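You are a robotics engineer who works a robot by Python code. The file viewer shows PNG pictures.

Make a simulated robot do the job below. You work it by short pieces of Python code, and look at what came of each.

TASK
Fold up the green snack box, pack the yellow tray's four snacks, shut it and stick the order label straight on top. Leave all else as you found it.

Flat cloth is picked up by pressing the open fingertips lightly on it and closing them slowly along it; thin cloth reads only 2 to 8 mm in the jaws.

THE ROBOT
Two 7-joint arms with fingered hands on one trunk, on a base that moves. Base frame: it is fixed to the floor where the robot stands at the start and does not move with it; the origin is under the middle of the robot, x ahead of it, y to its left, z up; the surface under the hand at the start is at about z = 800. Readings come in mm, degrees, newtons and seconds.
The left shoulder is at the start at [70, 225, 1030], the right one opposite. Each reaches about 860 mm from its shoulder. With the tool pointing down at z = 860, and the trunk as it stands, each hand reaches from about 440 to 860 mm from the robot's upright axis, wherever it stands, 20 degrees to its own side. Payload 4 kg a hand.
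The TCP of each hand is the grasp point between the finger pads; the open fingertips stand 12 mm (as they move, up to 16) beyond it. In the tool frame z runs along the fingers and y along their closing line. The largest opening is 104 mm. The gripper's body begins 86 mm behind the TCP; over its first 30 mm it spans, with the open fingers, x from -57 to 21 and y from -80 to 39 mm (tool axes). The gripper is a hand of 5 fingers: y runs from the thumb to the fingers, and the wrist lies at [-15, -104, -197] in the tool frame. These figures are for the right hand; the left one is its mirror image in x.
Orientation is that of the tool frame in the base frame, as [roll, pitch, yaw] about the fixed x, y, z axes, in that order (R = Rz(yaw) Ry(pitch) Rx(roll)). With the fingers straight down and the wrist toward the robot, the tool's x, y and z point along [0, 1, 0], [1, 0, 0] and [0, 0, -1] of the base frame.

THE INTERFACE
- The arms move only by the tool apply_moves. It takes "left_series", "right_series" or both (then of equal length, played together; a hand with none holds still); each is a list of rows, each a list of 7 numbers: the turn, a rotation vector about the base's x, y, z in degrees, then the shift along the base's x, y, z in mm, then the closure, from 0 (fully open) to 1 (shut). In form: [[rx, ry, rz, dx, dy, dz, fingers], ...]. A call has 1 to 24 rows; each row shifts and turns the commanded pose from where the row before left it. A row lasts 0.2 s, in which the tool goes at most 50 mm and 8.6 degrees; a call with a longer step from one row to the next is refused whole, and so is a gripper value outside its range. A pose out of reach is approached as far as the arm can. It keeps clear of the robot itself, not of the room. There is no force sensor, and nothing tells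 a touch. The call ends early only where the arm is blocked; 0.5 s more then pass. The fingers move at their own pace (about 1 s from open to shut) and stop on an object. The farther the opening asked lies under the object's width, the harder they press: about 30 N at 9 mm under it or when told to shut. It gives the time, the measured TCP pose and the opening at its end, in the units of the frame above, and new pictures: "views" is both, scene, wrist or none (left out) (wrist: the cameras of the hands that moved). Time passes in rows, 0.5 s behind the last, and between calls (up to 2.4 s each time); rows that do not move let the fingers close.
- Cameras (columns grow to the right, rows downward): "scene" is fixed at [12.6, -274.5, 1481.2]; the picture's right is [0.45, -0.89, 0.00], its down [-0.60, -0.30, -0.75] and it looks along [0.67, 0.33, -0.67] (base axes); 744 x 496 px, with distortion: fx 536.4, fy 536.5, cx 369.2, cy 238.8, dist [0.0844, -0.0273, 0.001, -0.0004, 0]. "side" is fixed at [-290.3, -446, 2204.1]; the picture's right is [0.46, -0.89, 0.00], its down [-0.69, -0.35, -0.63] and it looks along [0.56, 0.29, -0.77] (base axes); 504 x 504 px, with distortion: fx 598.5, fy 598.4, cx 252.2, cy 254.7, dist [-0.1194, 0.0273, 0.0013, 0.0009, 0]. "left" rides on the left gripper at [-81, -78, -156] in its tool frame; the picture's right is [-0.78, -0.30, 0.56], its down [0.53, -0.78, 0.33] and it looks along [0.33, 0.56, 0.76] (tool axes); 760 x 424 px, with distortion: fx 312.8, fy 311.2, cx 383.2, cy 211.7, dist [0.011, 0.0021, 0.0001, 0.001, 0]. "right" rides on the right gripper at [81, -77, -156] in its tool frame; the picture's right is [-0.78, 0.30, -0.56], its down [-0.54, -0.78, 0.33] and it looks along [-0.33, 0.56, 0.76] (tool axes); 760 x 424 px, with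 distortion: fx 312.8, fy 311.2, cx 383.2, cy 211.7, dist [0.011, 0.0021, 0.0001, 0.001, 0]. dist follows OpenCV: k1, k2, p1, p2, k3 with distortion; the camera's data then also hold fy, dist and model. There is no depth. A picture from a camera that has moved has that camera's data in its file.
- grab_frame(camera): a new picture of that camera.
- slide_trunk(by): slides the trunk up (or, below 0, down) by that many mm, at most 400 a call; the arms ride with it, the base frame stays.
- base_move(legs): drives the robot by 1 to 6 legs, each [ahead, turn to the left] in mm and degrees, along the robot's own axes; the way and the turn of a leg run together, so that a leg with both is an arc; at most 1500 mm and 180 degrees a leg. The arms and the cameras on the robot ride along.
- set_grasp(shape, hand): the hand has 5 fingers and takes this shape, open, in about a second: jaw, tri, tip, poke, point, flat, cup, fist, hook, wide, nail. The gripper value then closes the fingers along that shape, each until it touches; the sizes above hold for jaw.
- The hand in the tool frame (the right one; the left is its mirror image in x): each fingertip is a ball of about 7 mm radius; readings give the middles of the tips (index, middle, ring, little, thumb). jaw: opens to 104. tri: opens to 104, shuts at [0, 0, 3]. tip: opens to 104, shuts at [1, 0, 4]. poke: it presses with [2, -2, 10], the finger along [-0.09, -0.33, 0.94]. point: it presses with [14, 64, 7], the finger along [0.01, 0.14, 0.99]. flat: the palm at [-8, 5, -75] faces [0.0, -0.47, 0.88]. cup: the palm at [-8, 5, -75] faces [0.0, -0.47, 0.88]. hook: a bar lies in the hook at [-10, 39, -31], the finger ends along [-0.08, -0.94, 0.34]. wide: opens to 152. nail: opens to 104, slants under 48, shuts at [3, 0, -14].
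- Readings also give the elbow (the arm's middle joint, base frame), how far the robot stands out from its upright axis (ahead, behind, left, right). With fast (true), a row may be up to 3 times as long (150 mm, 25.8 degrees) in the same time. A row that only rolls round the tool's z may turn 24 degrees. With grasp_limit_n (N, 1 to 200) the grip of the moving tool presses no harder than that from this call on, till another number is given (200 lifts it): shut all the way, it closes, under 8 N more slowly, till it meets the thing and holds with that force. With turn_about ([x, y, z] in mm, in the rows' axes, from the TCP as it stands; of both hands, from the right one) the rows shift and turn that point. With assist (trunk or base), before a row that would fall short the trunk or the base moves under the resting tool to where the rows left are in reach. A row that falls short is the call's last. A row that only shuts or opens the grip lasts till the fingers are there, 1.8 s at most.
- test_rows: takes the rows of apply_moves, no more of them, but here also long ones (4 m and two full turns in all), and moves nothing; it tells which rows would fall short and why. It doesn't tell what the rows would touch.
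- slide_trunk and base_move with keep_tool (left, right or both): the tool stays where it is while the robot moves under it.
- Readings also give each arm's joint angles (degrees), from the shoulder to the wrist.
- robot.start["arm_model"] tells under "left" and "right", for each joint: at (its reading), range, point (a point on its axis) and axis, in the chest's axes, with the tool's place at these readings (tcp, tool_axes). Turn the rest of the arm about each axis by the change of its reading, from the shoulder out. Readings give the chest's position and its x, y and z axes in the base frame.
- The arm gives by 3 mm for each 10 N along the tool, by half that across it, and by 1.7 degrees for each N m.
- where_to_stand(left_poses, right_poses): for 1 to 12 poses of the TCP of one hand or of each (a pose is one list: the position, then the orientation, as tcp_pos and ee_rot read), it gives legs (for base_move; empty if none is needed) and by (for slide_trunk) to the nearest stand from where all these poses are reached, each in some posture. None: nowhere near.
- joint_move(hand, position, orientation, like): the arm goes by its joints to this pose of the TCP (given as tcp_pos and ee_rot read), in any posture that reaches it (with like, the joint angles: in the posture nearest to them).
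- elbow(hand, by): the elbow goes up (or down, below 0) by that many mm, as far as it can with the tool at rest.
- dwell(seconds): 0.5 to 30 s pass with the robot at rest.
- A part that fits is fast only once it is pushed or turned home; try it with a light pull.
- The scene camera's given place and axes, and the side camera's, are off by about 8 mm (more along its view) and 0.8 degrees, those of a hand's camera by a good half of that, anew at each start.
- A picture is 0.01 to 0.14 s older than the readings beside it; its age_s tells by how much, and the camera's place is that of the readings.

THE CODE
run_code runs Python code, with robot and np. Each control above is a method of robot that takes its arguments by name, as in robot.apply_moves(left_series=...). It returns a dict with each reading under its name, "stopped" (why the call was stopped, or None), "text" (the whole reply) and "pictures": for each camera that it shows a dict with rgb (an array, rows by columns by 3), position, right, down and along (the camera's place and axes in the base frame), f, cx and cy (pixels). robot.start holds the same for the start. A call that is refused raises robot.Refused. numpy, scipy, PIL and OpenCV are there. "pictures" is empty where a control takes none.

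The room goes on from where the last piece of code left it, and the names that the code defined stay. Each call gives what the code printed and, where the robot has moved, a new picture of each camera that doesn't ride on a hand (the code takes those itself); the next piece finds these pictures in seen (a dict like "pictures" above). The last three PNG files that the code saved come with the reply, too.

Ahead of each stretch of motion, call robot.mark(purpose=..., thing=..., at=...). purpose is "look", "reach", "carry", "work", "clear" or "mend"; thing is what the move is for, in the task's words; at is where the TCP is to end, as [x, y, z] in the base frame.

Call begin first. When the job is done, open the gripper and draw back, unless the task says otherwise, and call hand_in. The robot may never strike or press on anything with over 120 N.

Request:
begin()

```text
The code runs in /workdir/runs/start0.
t: 0.0
left_tcp_pos: [522.0, 185.6, 1058.0]
left_ee_rot: [-179.9, 0.0, 90.0]
left_grip_width: 103.5
left_shape: jaw
left_fingertips: [[-6.3, 58.3, 2.6], [10.6, 59.0, 3.8], [27.9, 60.1, 0.1], [42.9, 57.5, -19.1], [0.4, -57.9, 1.9]]
left_joint angles: [89.5, 37.3, -45.1, 106.5, 65.3, -115.2, 52.0]
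left_elbow: [340.8, 412.6, 1040.0]
right_tcp_pos: [570.1, -274.0, 998.0]
right_ee_rot: [180.0, 0.0, 90.1]
right_grip_width: 103.5
right_shape: jaw
right_fingertips: [[6.2, 57.8, 3.1], [-11.2, 58.5, 4.6], [-28.1, 59.0, -0.9], [-42.7, 57.1, -19.0], [0.0, -58.9, 1.6]]
right_joint angles: [85.2, 51.9, -52.7, 102.0, -113.4, 96.8, -139.6]
right_elbow: [284.9, -473.1, 1026.1]
trunk travel left (down, up): [-525.0, 415.0]
robot x, y, heading: [-1.1, 2.5, -0.2]
stands out: [647.0, 270.0, 493.0, 555.0]
chest position: [0.2, -0.5, 1029.7]
chest axes: [[1.0, 0.0, -0.0002], [0.0, 1.0, 0.0], [0.0002, 0.0, 1.0]]
at 0 s; pictures: scene, side
```

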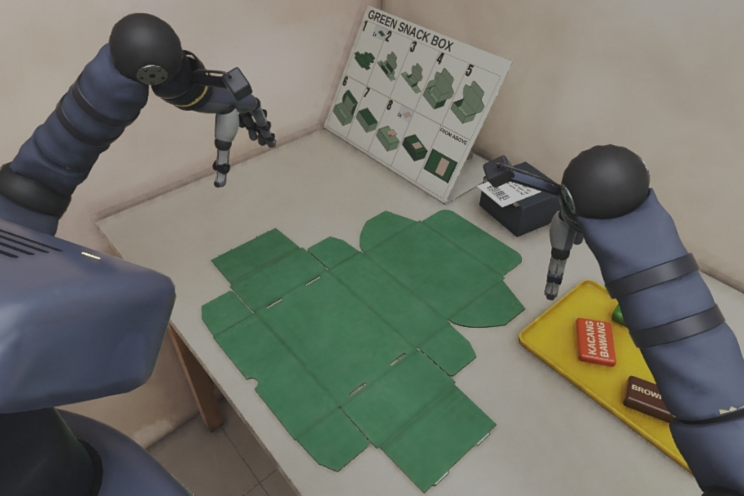

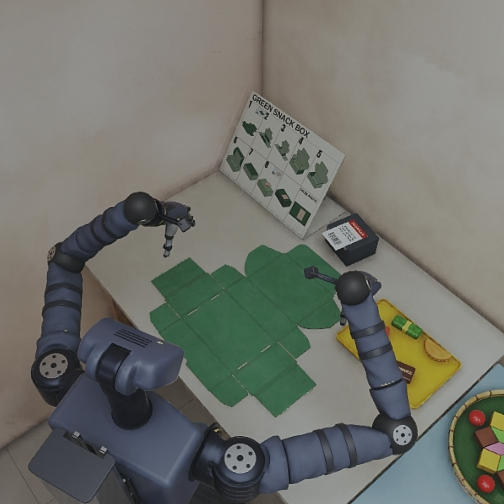

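```python
import numpy as np, cv2, json
from PIL import Image
print(robot.start.keys())
print(robot.start['arm_model'])
print(robot.start['text'])
P={}
for c in ['scene','side','left','right']:
    r=robot.grab_frame(camera=c)
    p=r['pictures'][c]
    P[c]=p
    print(c,{k:v for k,v in p.items() if k!='rgb'})
    Image.fromarray(p['rgb']).save(f'{c}0.png')
def up(img,box,s,name):
    x0,y0,x1,y1=box
    im=cv2.resize(img[y0:y1,x0:x1],None,fx=s,fy=s,interpolation=cv2.INTER_CUBIC)
    Image.fromarray(im).save(name)
up(P['scene']['rgb'],(310,0,530,215),5,'card.png')
up(P['left']['rgb'],(0,0,760,424),2,'l.png')
up(P['right']['rgb'],(0,0,760,424),2,'r.png')
```

```text
dict_keys(['stopped', 'text', 't', 'left_tcp_pos', 'left_ee_rot', 'left_grip_width', 'left_shape', 'left_fingertips', 'left_joint angles', 'left_elbow', 'right_tcp_pos', 'right_ee_rot', 'right_grip_width', 'right_shape', 'right_fingertips', 'right_joint angles', 'right_elbow', 'trunk travel left (down, up)', 'robot x, y, heading', 'stands out', 'chest position', 'chest axes', 'pictures', 'arm_model'])
{'left': {'at': [89.55, 37.28, -45.12, 106.54, 65.3, -115.17, 51.99], 'range': [[-66.0, 170.0], [-23.0, 147.0], [-147.0, 147.0], [2.0, 144.0], [-164.0, 164.0], [-115.0, 115.0], [-172.0, 172.0]], 'point': [[69.8, 155.0, 0.1], [69.8, 225.0, 0.1], [148.6, 285.0, -0.5], [341.1, 413.6, 12.1], [377.7, 351.3, 82.9], [417.8, 201.0, 225.2], [450.8, 201.0, 181.3]], 'axis': [[0.0, -1.0, 0.0], [0.0077, 0.0, 1.0], [-0.7957, -0.6057, 0.0062], [0.4219, -0.5615, -0.7118], [-0.1901, 0.7129, -0.675], [-0.6291, -0.6163, -0.4737], [-0.6013, -0.0003, 0.799]], 'slides': [False, False, False, False, False, False, False], 'tcp': [522.1, 186.1, 27.9], 'tool_axes': [[-0.0007, 1.0, -0.0001], [1.0, 0.0007, -0.0007], [-0.0007, -0.0001, -1.0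]]}, 'right': {'at': [85.25, 51.94, -52.74, 101.98, -113.4, 96.82, -139.63], 'range': [[-66.0, 170.0], [-23.0, 147.0], [-147.0, 147.0], [2.0, 144.0], [-164.0, 164.0], [-115.0, 115.0], [-172.0, 172.0]], 'point': [[69.8, -155.0, 0.1], [69.8, -225.0, 0.1], [130.6, -302.9, -5.0], [286.1, -475.0, -5.7], [353.7, -424.5, 50.2], [465.9, -288.9, 166.1], [499.0, -288.9, 122.2]], 'axis': [[0.0, -1.0, 0.0], [-0.0826, 0.0, -0.9966], [0.6144, -0.7874, -0.0509], [-0.4092, -0.3732, 0.8326], [0.5324, 0.6434, 0.5501], [-0.5175, 0.7616, -0.39], [0.6019, 0.0001, -0.7986]], 'slides': [False, False, False, False, False, False, False], 'tcp': [570.4, -273.9, -31.1], 'tool_axes': [[-0.0004, 1.0, -0.0001], [1.0, 0.0004, 0.0001], [0.0001, -0.0001, -1.0]]}}
t: 0.0
left_tcp_pos: [522.0, 185.6, 1058.0]
left_ee_rot: [-179.9, 0.0, 90.0]
left_grip_width: 103.5
left_shape: jaw
left_fingertips: [[-6.3, 58.3, 2.6], [10.6, 59.0, 3.8], [27.9, 60.1, 0.1], [42.9, 57.5, -19.1], [0.4, -57.9, 1.9]]
left_joint angles: [89.5, 37.3, -45.1, 106.5, 65.3, -115.2, 52.0]
left_elbow: [340.8, 412.6, 1040.0]
right_tcp_pos: [570.1, -274.0, 998.0]
right_ee_rot: [180.0, 0.0, 90.1]
right_grip_width: 103.5
right_shape: jaw
right_fingertips: [[6.2, 57.8, 3.1], [-11.2, 58.5, 4.6], [-28.1, 59.0, -0.9], [-42.7, 57.1, -19.0], [0.0, -58.9, 1.6]]
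right_joint angles: [85.2, 51.9, -52.7, 102.0, -113.4, 96.8, -139.6]
right_elbow: [284.9, -473.1, 1026.1]
trunk travel left (down, up): [-525.0, 415.0]
robot x, y, heading: [-1.1, 2.5, -0.2]
stands out: [647.0, 270.0, 493.0, 555.0]
chest position: [0.2, -0.5, 1029.7]
chest axes: [[1.0, 0.0, -0.0002], [0.0, 1.0, 0.0], [0.0002, 0.0, 1.0]]
scene {'position': array([  12.6, -274.5, 1481.2]), 'right': array([ 0.4474, -0.8943,  0.    ]), 'down': array([-0.5958, -0.298 , -0.7458]), 'along': array([ 0.667 ,  0.3337, -0.6661]), 'f': 536.4, 'cx': 369.2, 'cy': 238.8, 'fy': 536.5, 'dist': array([ 0.0844, -0.0273,  0.001 , -0.0004,  0.    ]), 'model': 'radial', 'age_s': 0.021}
side {'position': array([-290.3, -446. , 2204.1]), 'right': array([ 0.458 , -0.8889,  0.    ]), 'down': array([-0.6875, -0.3543, -0.6338]), 'along': array([ 0.5634,  0.2903, -0.7735]), 'f': 598.5, 'cx': 252.2, 'cy': 254.7, 'fy': 598.4, 'dist': array([-0.1194,  0.0273,  0.0013,  0.0009,  0.    ]), 'model': 'radial', 'age_s': 0.031}
left {'position': array([ 445. ,  104.5, 1215. ]), 'right': array([-0.2961, -0.7754, -0.5578]), 'down': array([-0.7772,  0.535 , -0.3311]), 'along': array([ 0.5552,  0.3356, -0.761 ]), 'f': 312.8, 'cx': 383.2, 'cy': 211.7, 'fy': 311.2, 'dist': array([0.011 , 0.0021, 0.0001, 0.001 , 0.    ]), 'model': 'radial', 'age_s': 0.02}
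right {'position': array([ 492.5, -191.5, 1154.5]), 'right': array([ 0.2969, -0.7756,  0.5572]), 'down': array([-0.7758, -0.536 , -0.3328]), 'along': array([ 0.5568, -0.3335, -0.7607]), 'f': 312.8, 'cx': 383.2, 'cy': 211.7, 'fy': 311.2, 'dist': array([0.011 , 0.0021, 0.0001, 0.001 , 0.    ]), 'model': 'radial', 'age_s': 0.019}
at 0 s; pictures: card.png, l.png, r.png
```

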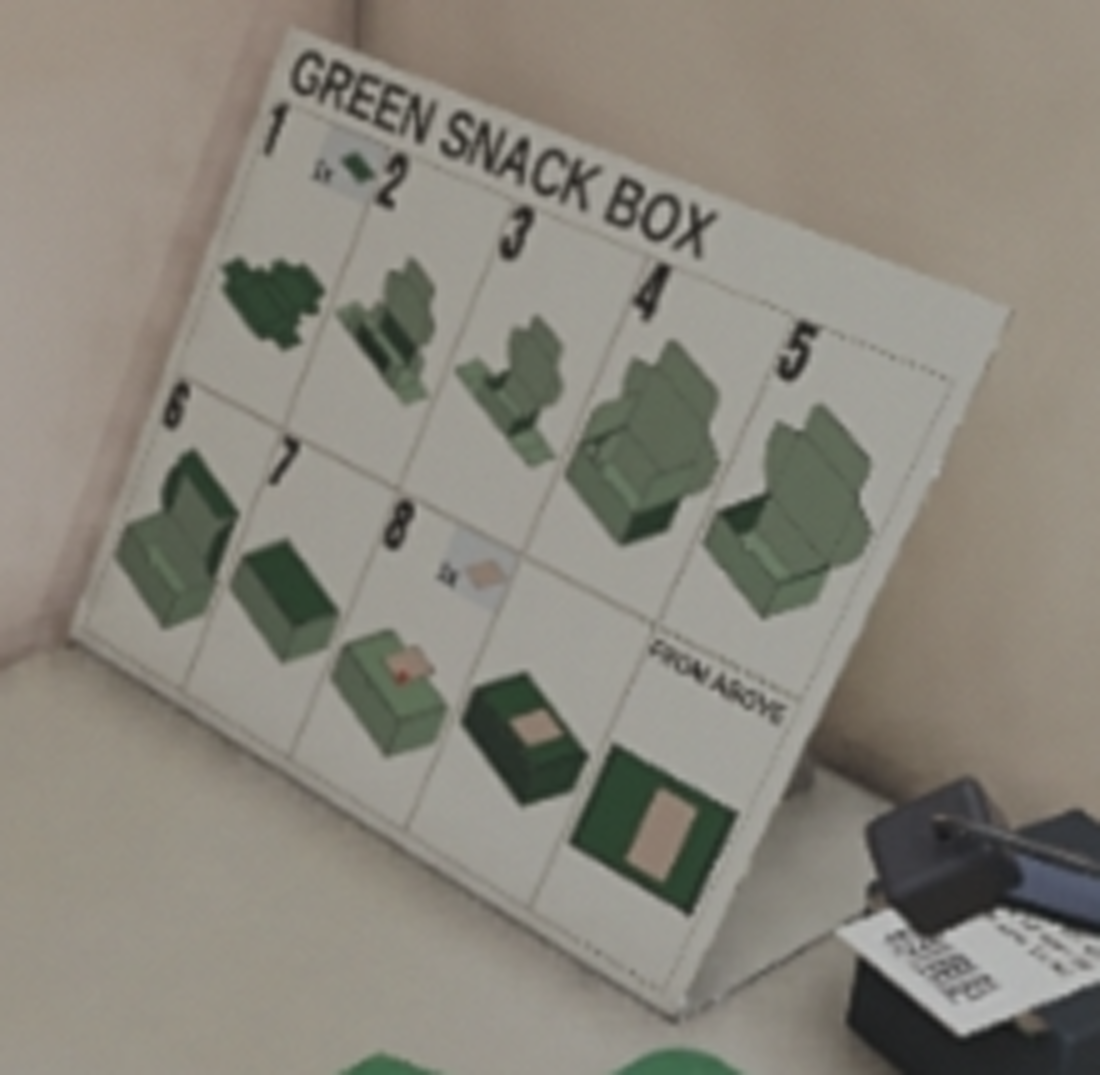

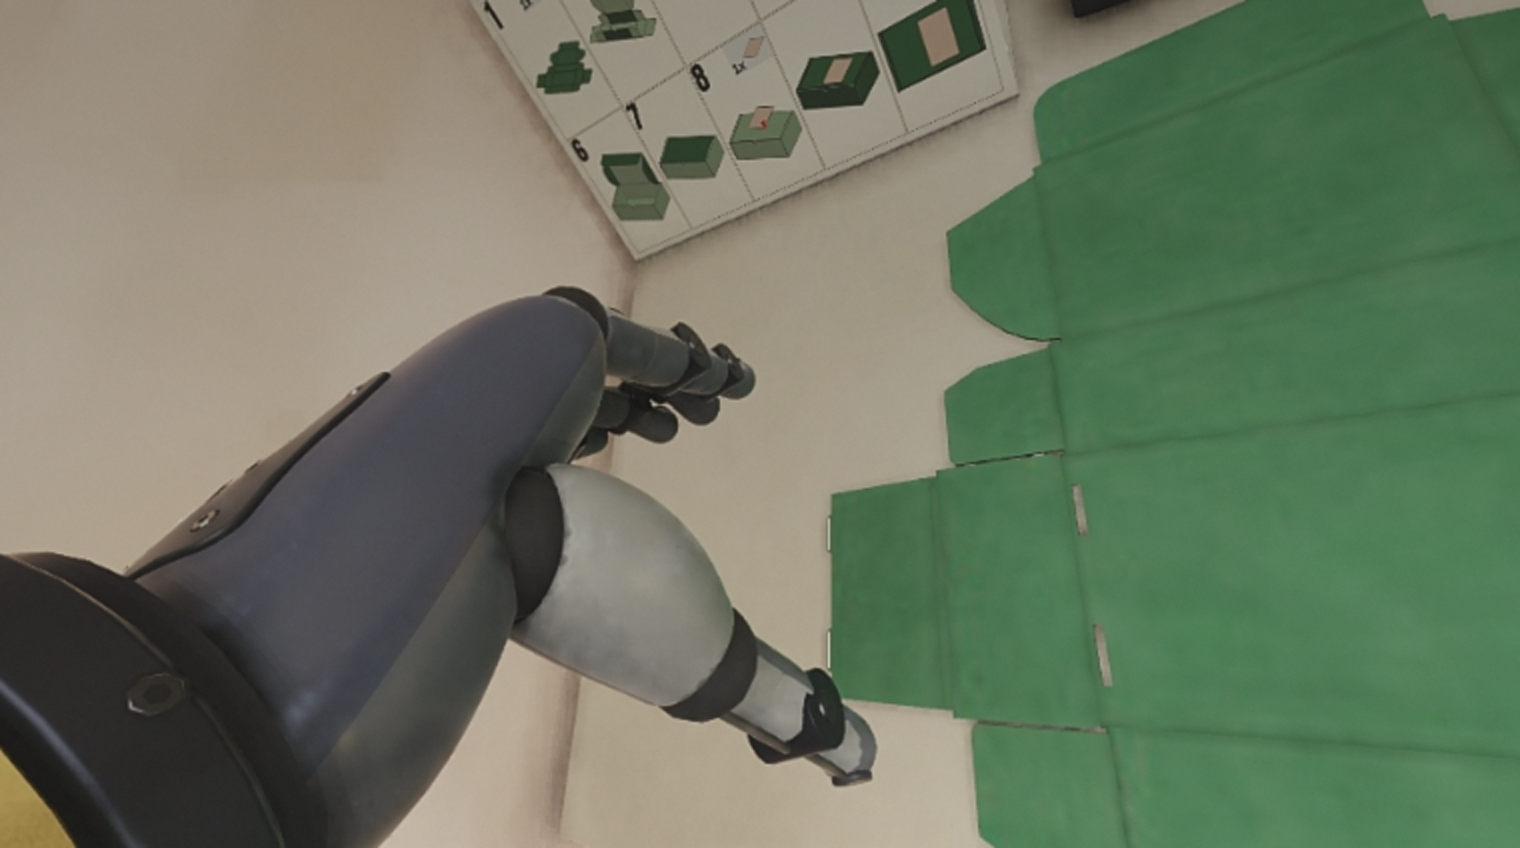

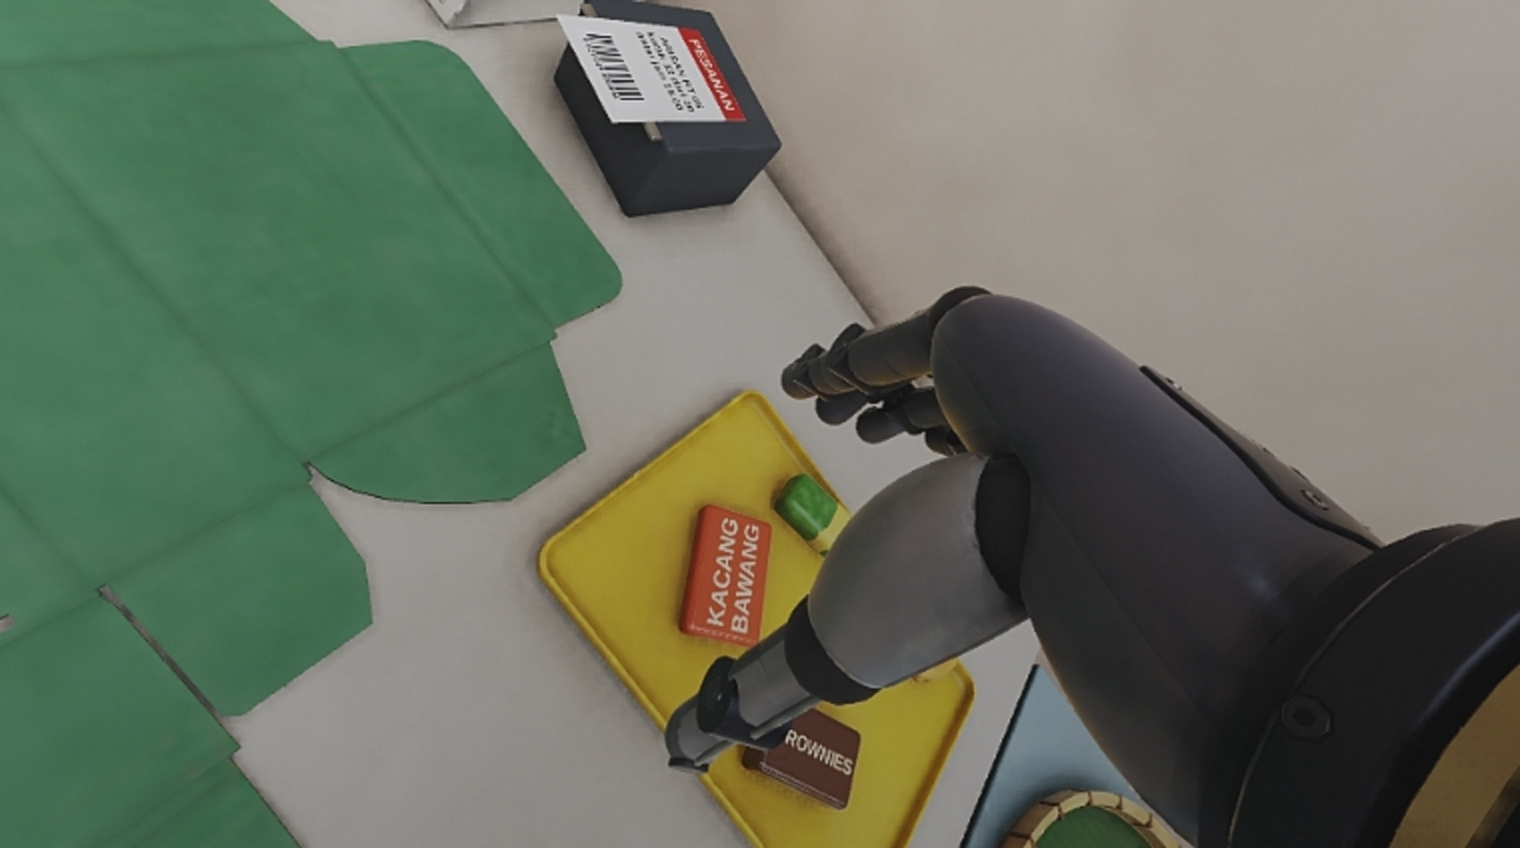

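```python
from scipy.spatial.transform import Rotation as Rot
def K(p): return np.array([[p['f'],0,p['cx']],[0,p.get('fy',p['f']),p['cy']],[0,0,1.]])
def RR(p):
    R=np.array([p['right'],p['down'],p['along']],float)
    u,s,vt=np.linalg.svd(R); return u@vt
def proj(p,X):
    X=np.asarray(X,float); sh=X.shape[:-1]; X=X.reshape(-1,3)
    c=(X-p['position'])@RR(p).T
    x=c[:,0]/c[:,2]; y=c[:,1]/c[:,2]
    k1,k2,p1,p2,k3=p['dist']; r2=x*x+y*y
    f=1+k1*r2+k2*r2**2+k3*r2**3
    xd=x*f+2*p1*x*y+p2*(r2+2*x*x); yd=y*f+p1*(r2+2*y*y)+2*p2*x*y
    uv=np.stack([xd*p['f']+p['cx'],yd*p['fy']+p['cy']],1)
    uv[(c[:,2]<=0)|(r2>3.0)]=-1e4
    return uv.reshape(sh+(2,))
def ray(p,uv):
    n=cv2.undistortPoints(np.array(uv,float).reshape(-1,1,2),K(p),np.array(p['dist'],float)).reshape(-1,2)
    d=np.c_[n,np.ones(len(n))]@RR(p); return d/np.linalg.norm(d,axis=1,keepdims=True)
def onz(p,uv,z=800):
    d=ray(p,uv); t=(z-p['position'][2])/d[:,2]; return p['position']+d*t[:,None]
def tri(obs):
    A=np.zeros((3,3)); b=np.zeros(3)
    for p,uv in obs:
        d=ray(p,uv)[0]; M=np.eye(3)-np.outer(d,d); A+=M; b+=M@p['position']
    X=np.linalg.solve(A,b)
    return X,[float(np.linalg.norm(proj(p,X)-uv)) for p,uv in obs]
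def ortho(p,x0,x1,y0,y1,z=800,s=2,grid=50,name=None):
    xs=np.arange(x1,x0,-1/s); ys=np.arange(y1,y0,-1/s)
    Xg,Yg=np.meshgrid(xs,ys,indexing='ij')
    uv=proj(p,np.stack([Xg,Yg,np.full_like(Xg,z)],-1)).astype(np.float32)
    im=cv2.remap(p['rgb'],uv[...,0],uv[...,1],cv2.INTER_CUBIC)
    if grid:
        for x in np.arange(np.ceil(x0/grid)*grid,x1,grid):
            for y in np.arange(np.ceil(y0/grid)*grid,y1,grid):
                cv2.drawMarker(im,(int((y1-y)*s),int((x1-x)*s)),(255,0,255),cv2.MARKER_CROSS,7,1)
            cv2.putText(im,str(int(x)),(0,int((x1-x)*s)),0,0.45,(255,255,0),1)
        for y in np.arange(np.ceil(y0/grid)*grid,y1,grid):
            cv2.putText(im,str(int(y)),(int((y1-y)*s)-12,12),0,0.45,(255,255,0),1)
    if name: Image.fromarray(im).save(name)
    return im
def grab(c,n=4):
    ps=[robot.grab_frame(camera=c)['pictures'][c] for i in range(n)]
    p=dict(ps[-1]); p['rgb']=np.mean([q['rgb'] for q in ps],0).round().astype(np.uint8); return p
P0={c:grab(c,6) for c in ['scene','side','left','right']}
ortho(P0['scene'],250,950,-450,450,s=1.6,name='o1.png')
ortho(P0['left'],250,950,-450,450,s=1.6,name='o2.png')
ortho(P0['right'],250,950,-650,250,s=1.6,name='o3.png');
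```

```text
at 0 s; pictures: o1.png, o2.png, o3.png
```

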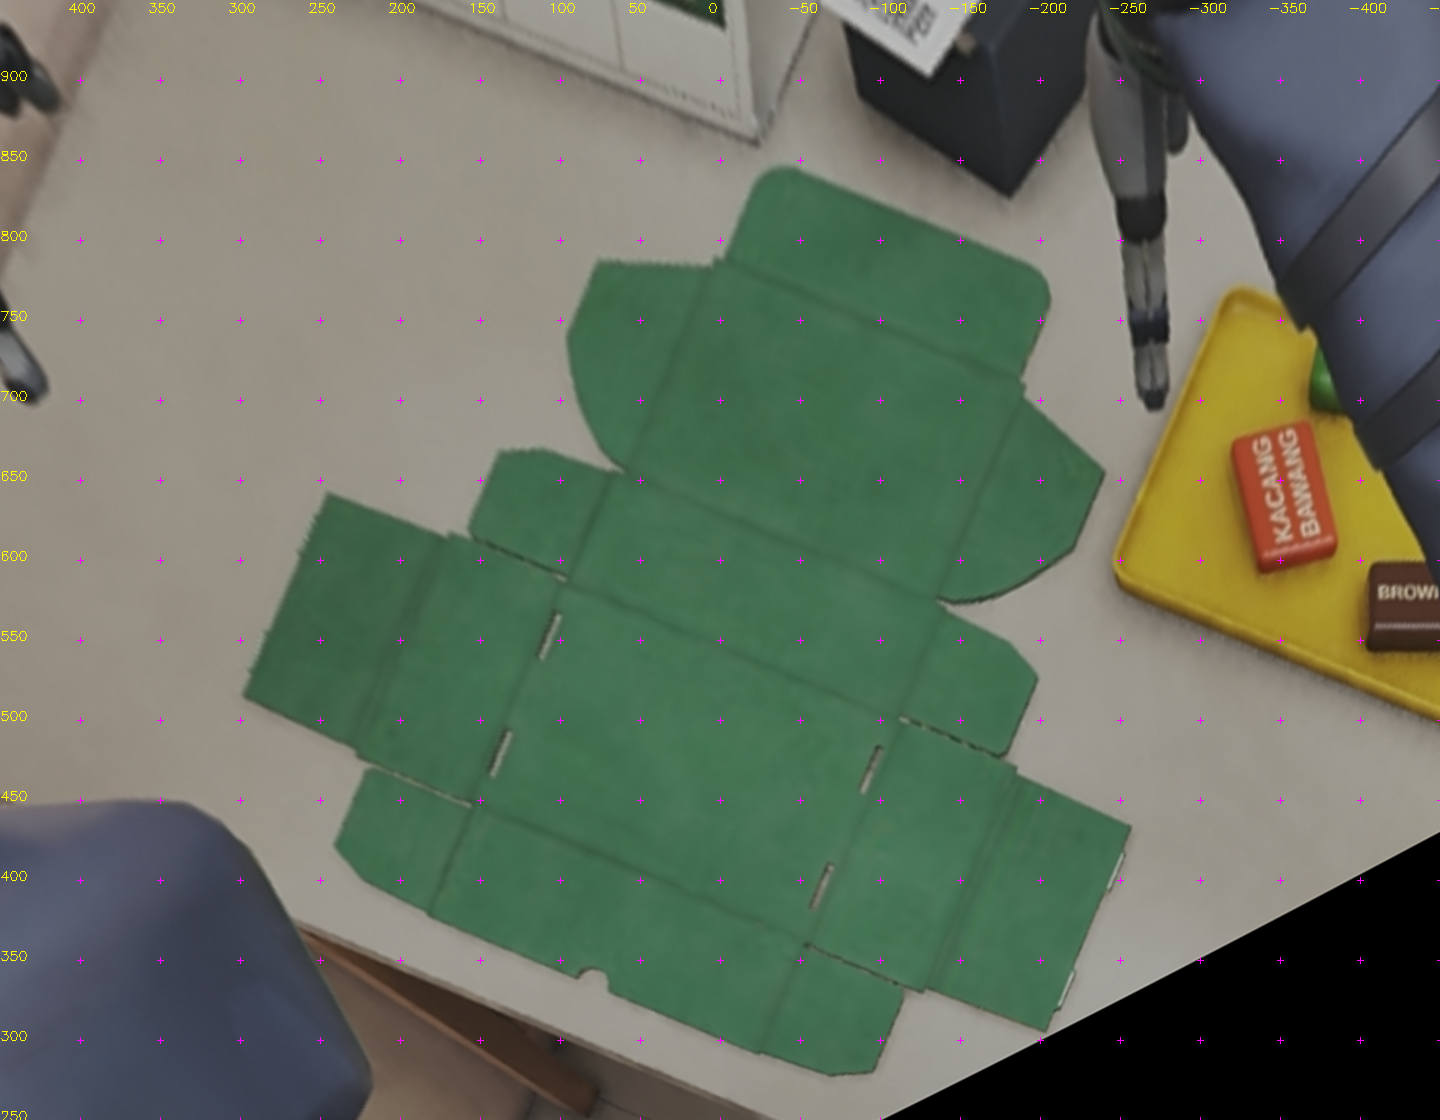

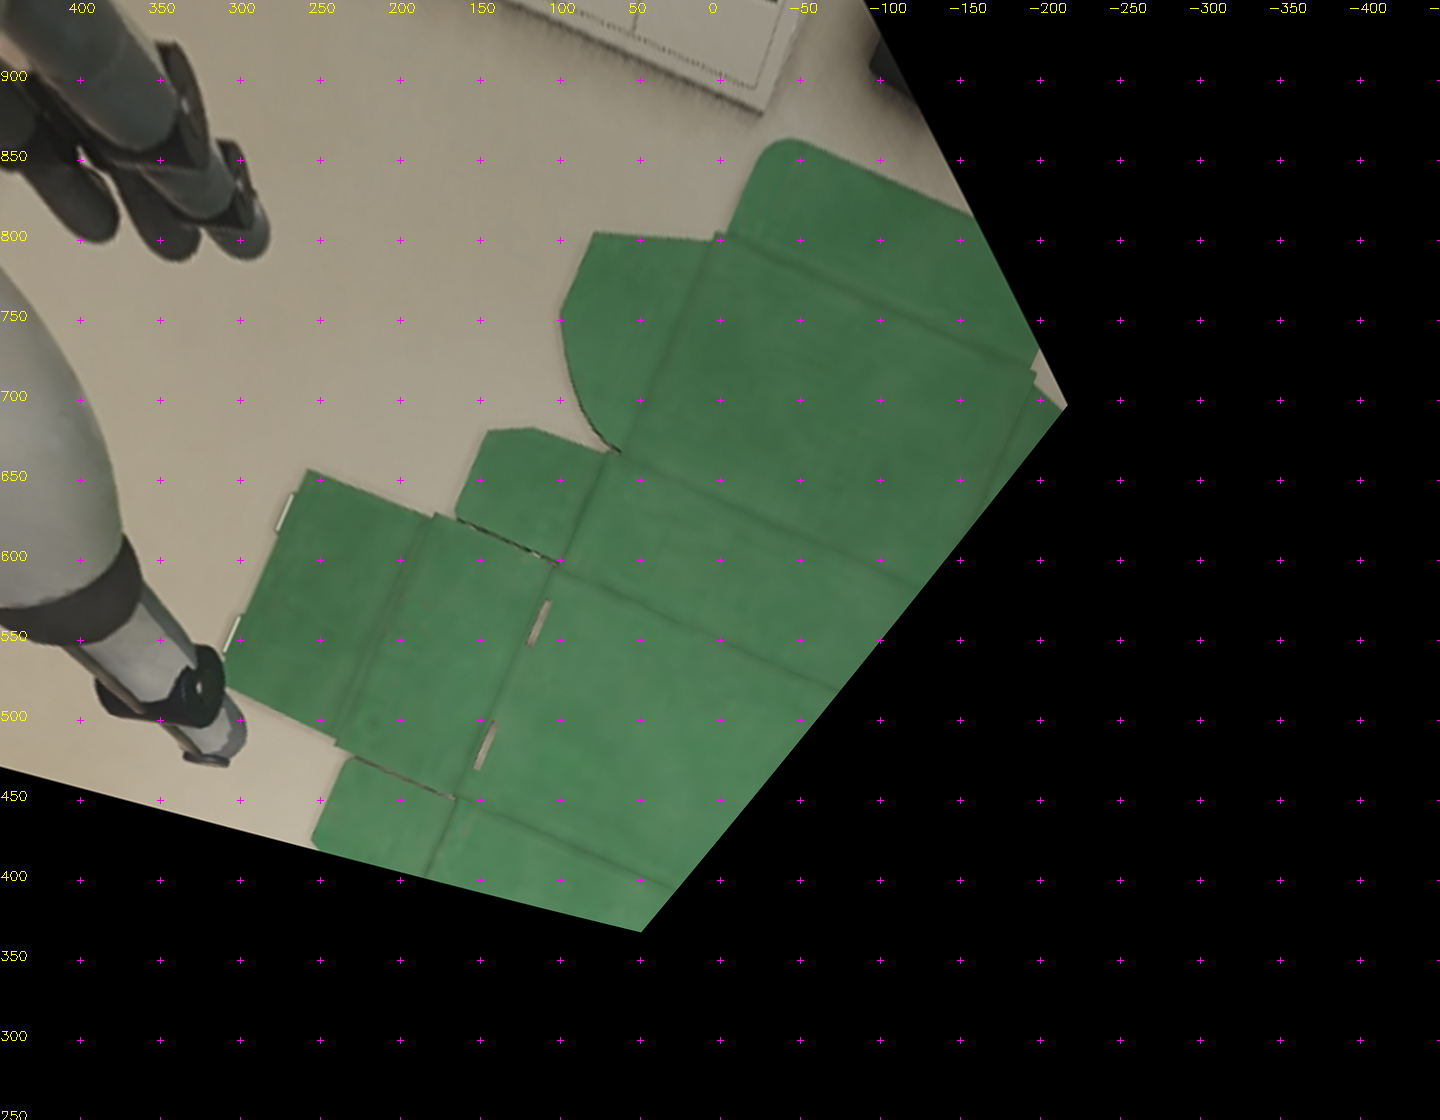

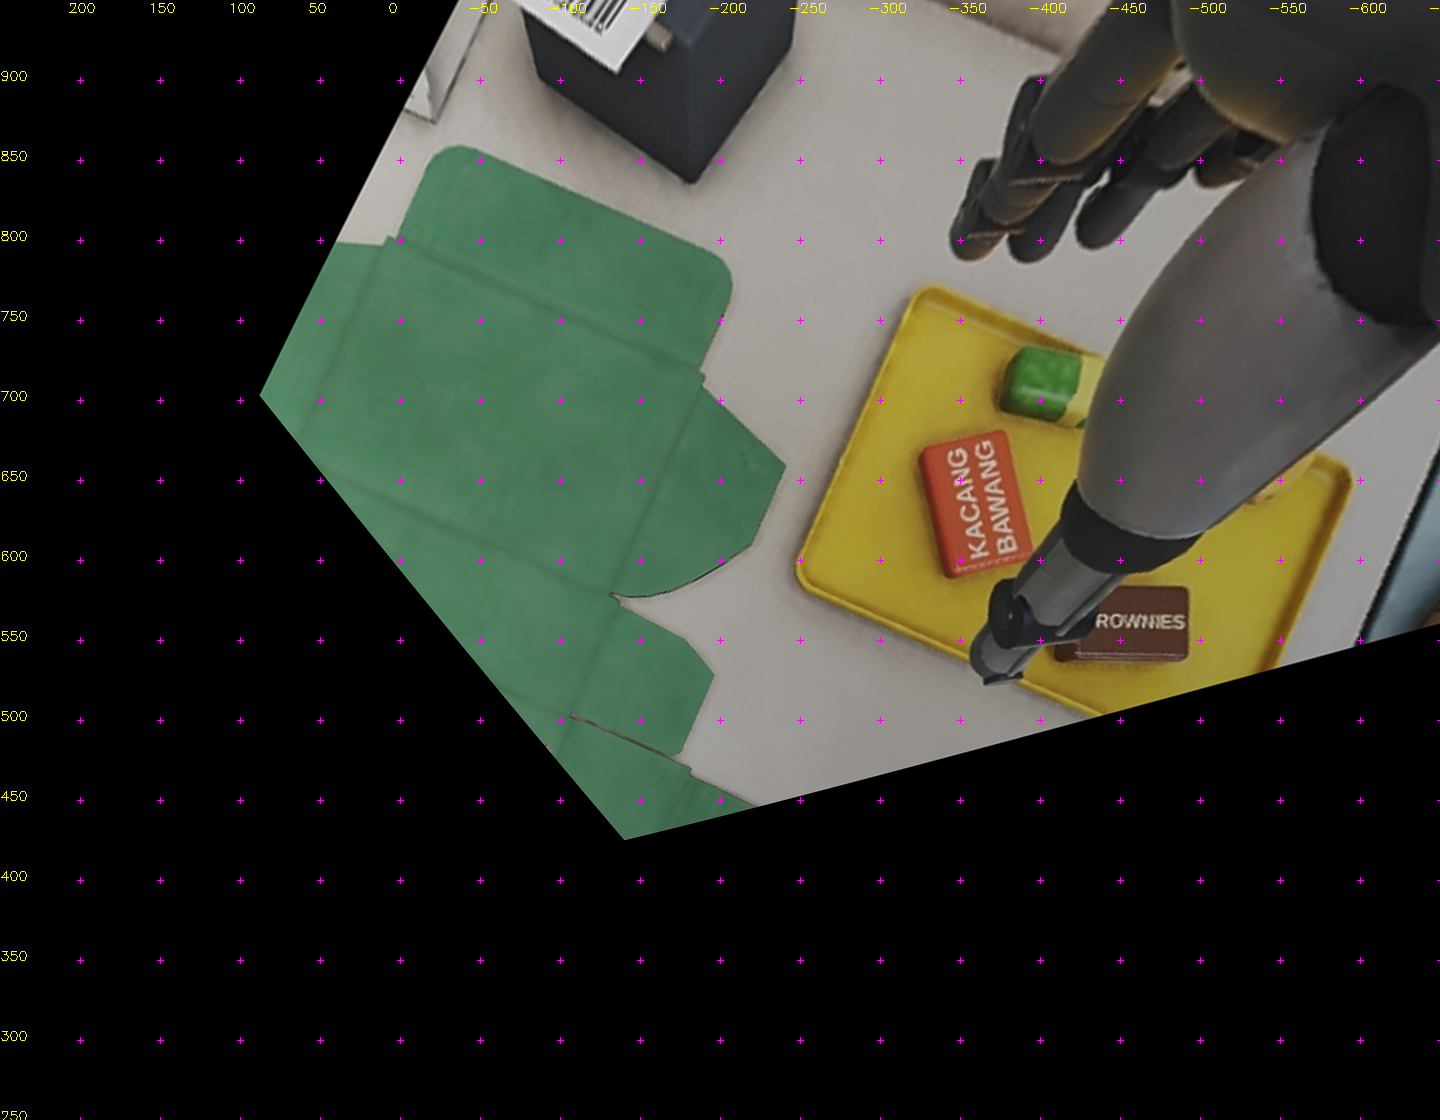

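```python
P0['scene']=grab('scene',16); P0['side']=grab('side',16)
up(P0['side']['rgb'],(130,180,480,460),4,'a.png')
# rectify the card
src=np.float32([[368,6],[512,62],[445,204],[324,128]])
dst=np.float32([[0,0],[1500,0],[1500,1100],[0,1100]])
H=cv2.getPerspectiveTransform(src,dst)
im=cv2.warpPerspective(P0['scene']['rgb'],H,(1500,1100),flags=cv2.INTER_LANCZOS4)
Image.fromarray(np.clip(im*1.5,0,255).astype(np.uint8)).save('b.png')
up(np.clip(P0['left']['rgb']*1.4,0,255).astype(np.uint8),(230,0,520,140),5,'c.png')
```

```text
at 0 s; pictures: a.png, b.png, c.png
```

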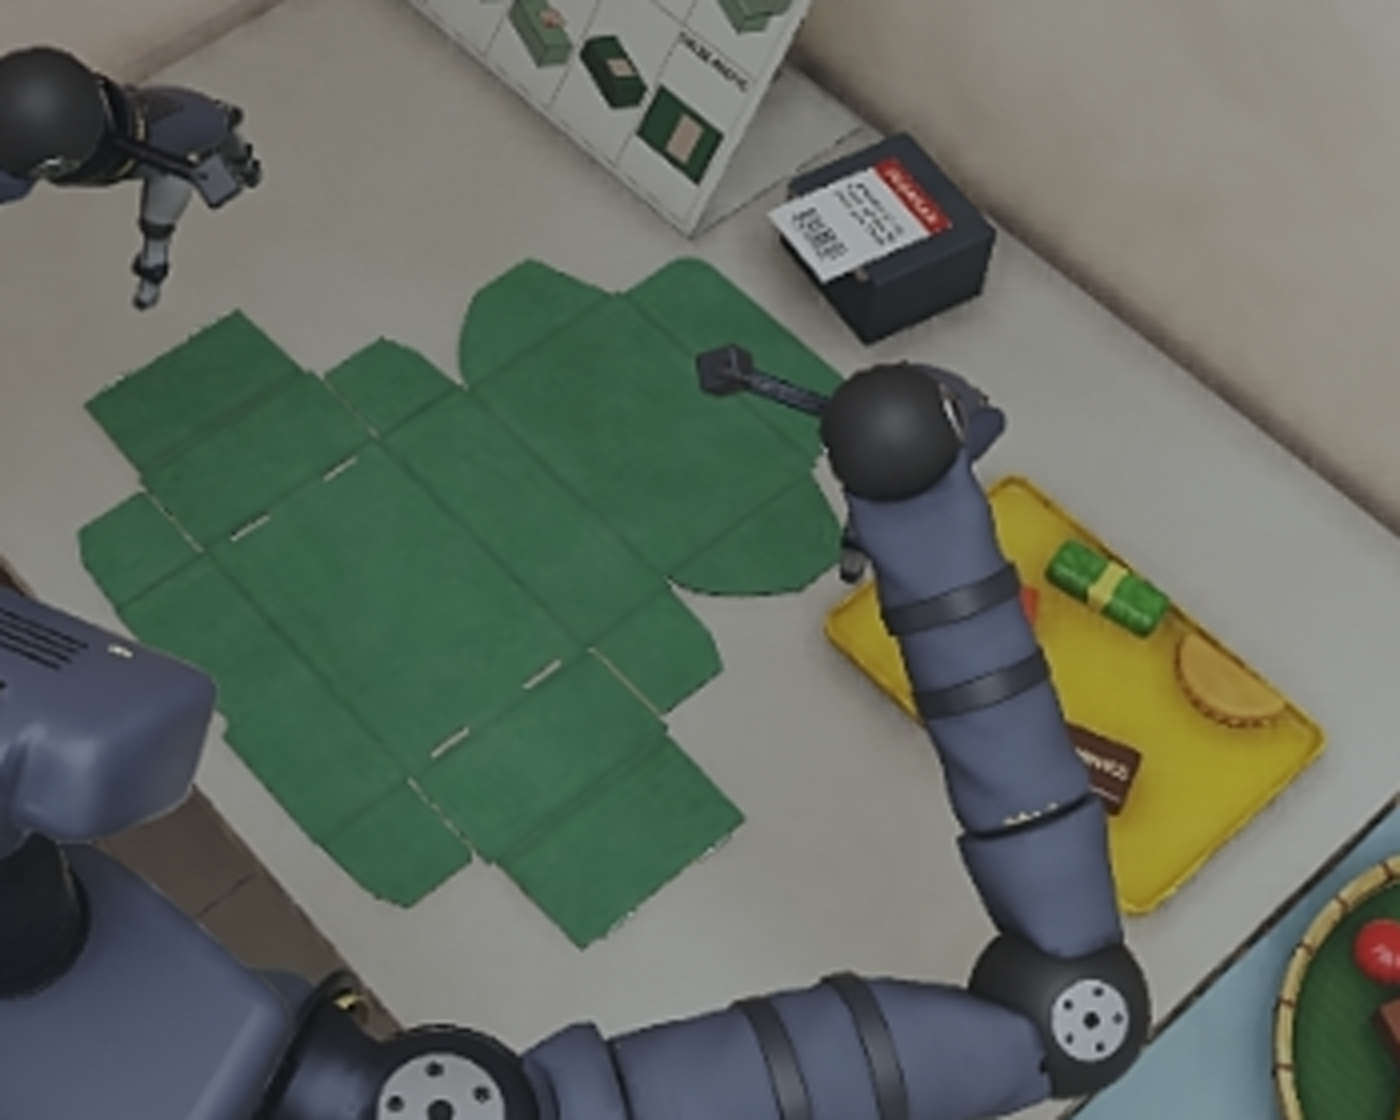

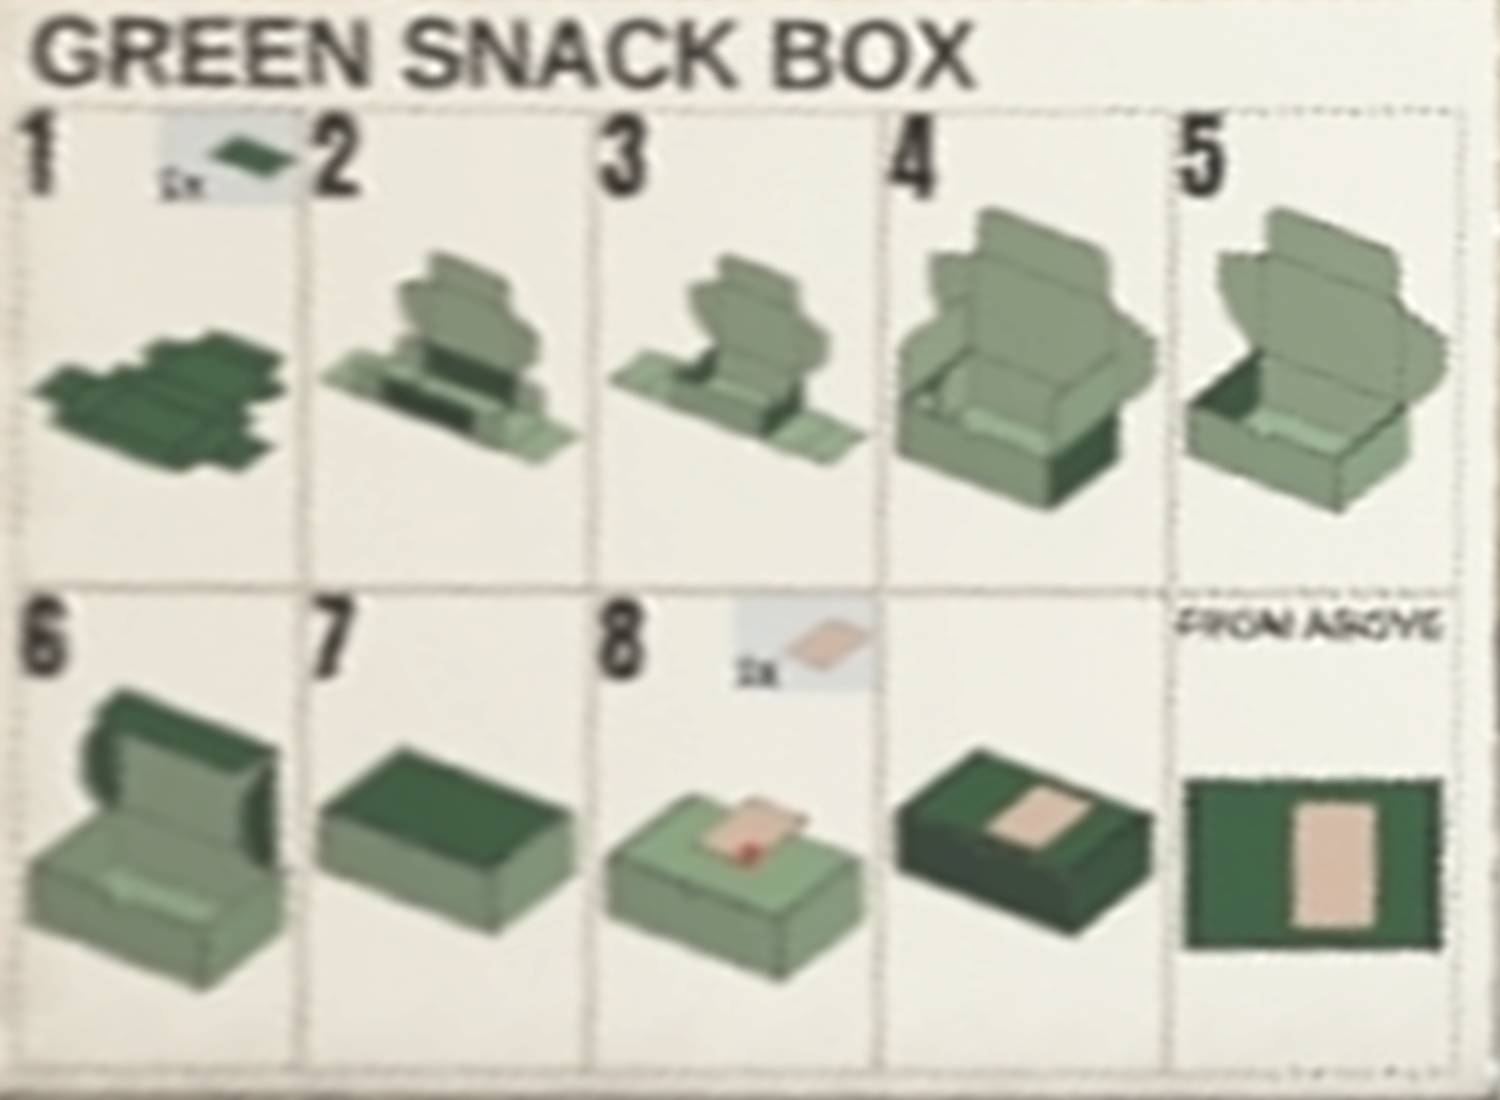

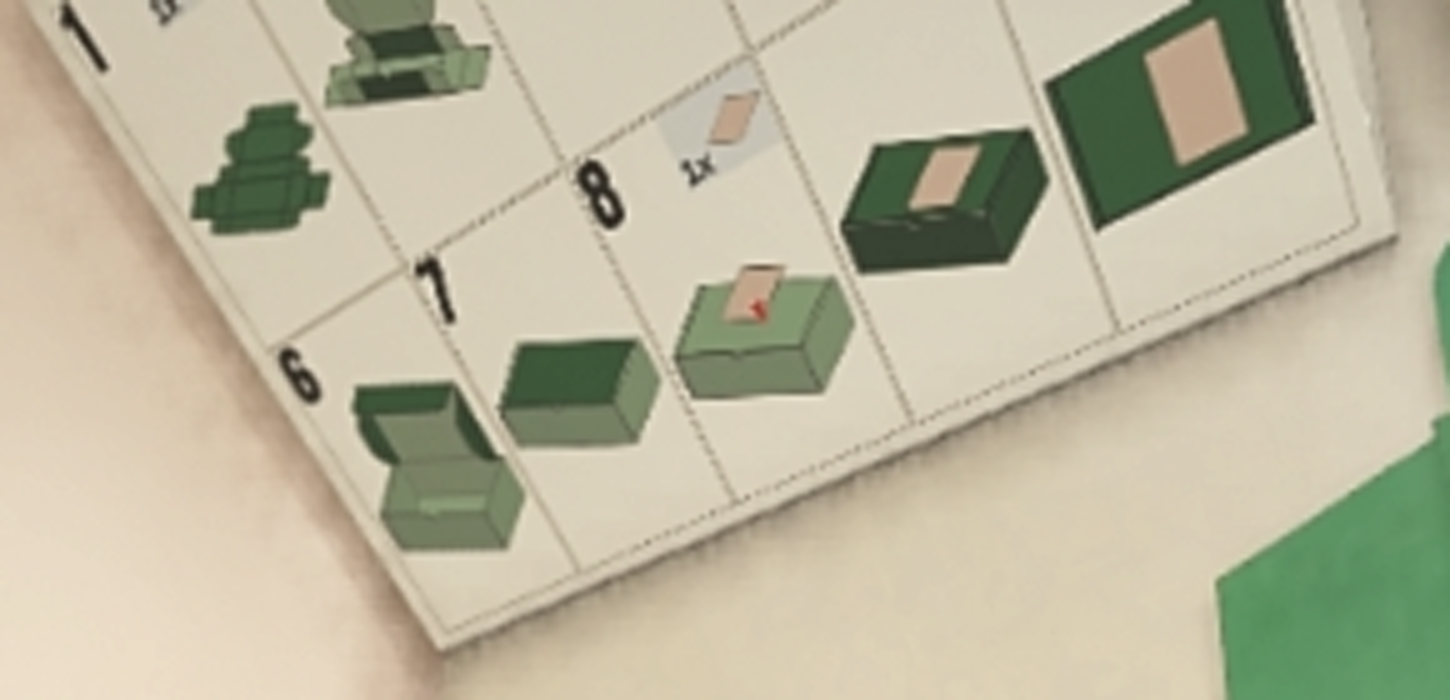

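```python
P0['left']=grab('left',12); P0['right']=grab('right',12)
def crop(p,box,s,name,gain=1.35,pts=None,step=20):
    img=p['rgb'] if isinstance(p,dict) else p
    x0,y0,x1,y1=box
    im=cv2.resize(np.clip(img[y0:y1,x0:x1]*gain,0,255).astype(np.uint8),None,fx=s,fy=s,interpolation=cv2.INTER_CUBIC)
    if step:
        for x in range(int(np.ceil(x0/step)*step),x1,step):
            X=int((x-x0+.5)*s); cv2.line(im,(X,0),(X,8),(255,255,0),1); cv2.putText(im,str(x),(X-12,22),0,0.4,(255,255,0),1)
        for y in range(int(np.ceil(y0/step)*step),y1,step):
            Y=int((y-y0+.5)*s); cv2.line(im,(0,Y),(8,Y),(255,255,0),1); cv2.putText(im,str(y),(10,Y+4),0,0.4,(255,255,0),1)
    if pts is not None:
        for q in np.array(pts).reshape(-1,2):
            cv2.drawMarker(im,(int(round((q[0]-x0+.5)*s-.5)),int(round((q[1]-y0+.5)*s-.5))),(255,0,255),cv2.MARKER_CROSS,9,1)
    if name: Image.fromarray(im).save(name)
    return im
crop(P0['scene'],(190,195,390,395),6,'a.png')
crop(P0['scene'],(300,300,530,496),6,'b.png')
crop(P0['left'],(400,150,620,424),5,'c.png');
```

```text
at 0 s; pictures: a.png, b.png, c.png
```

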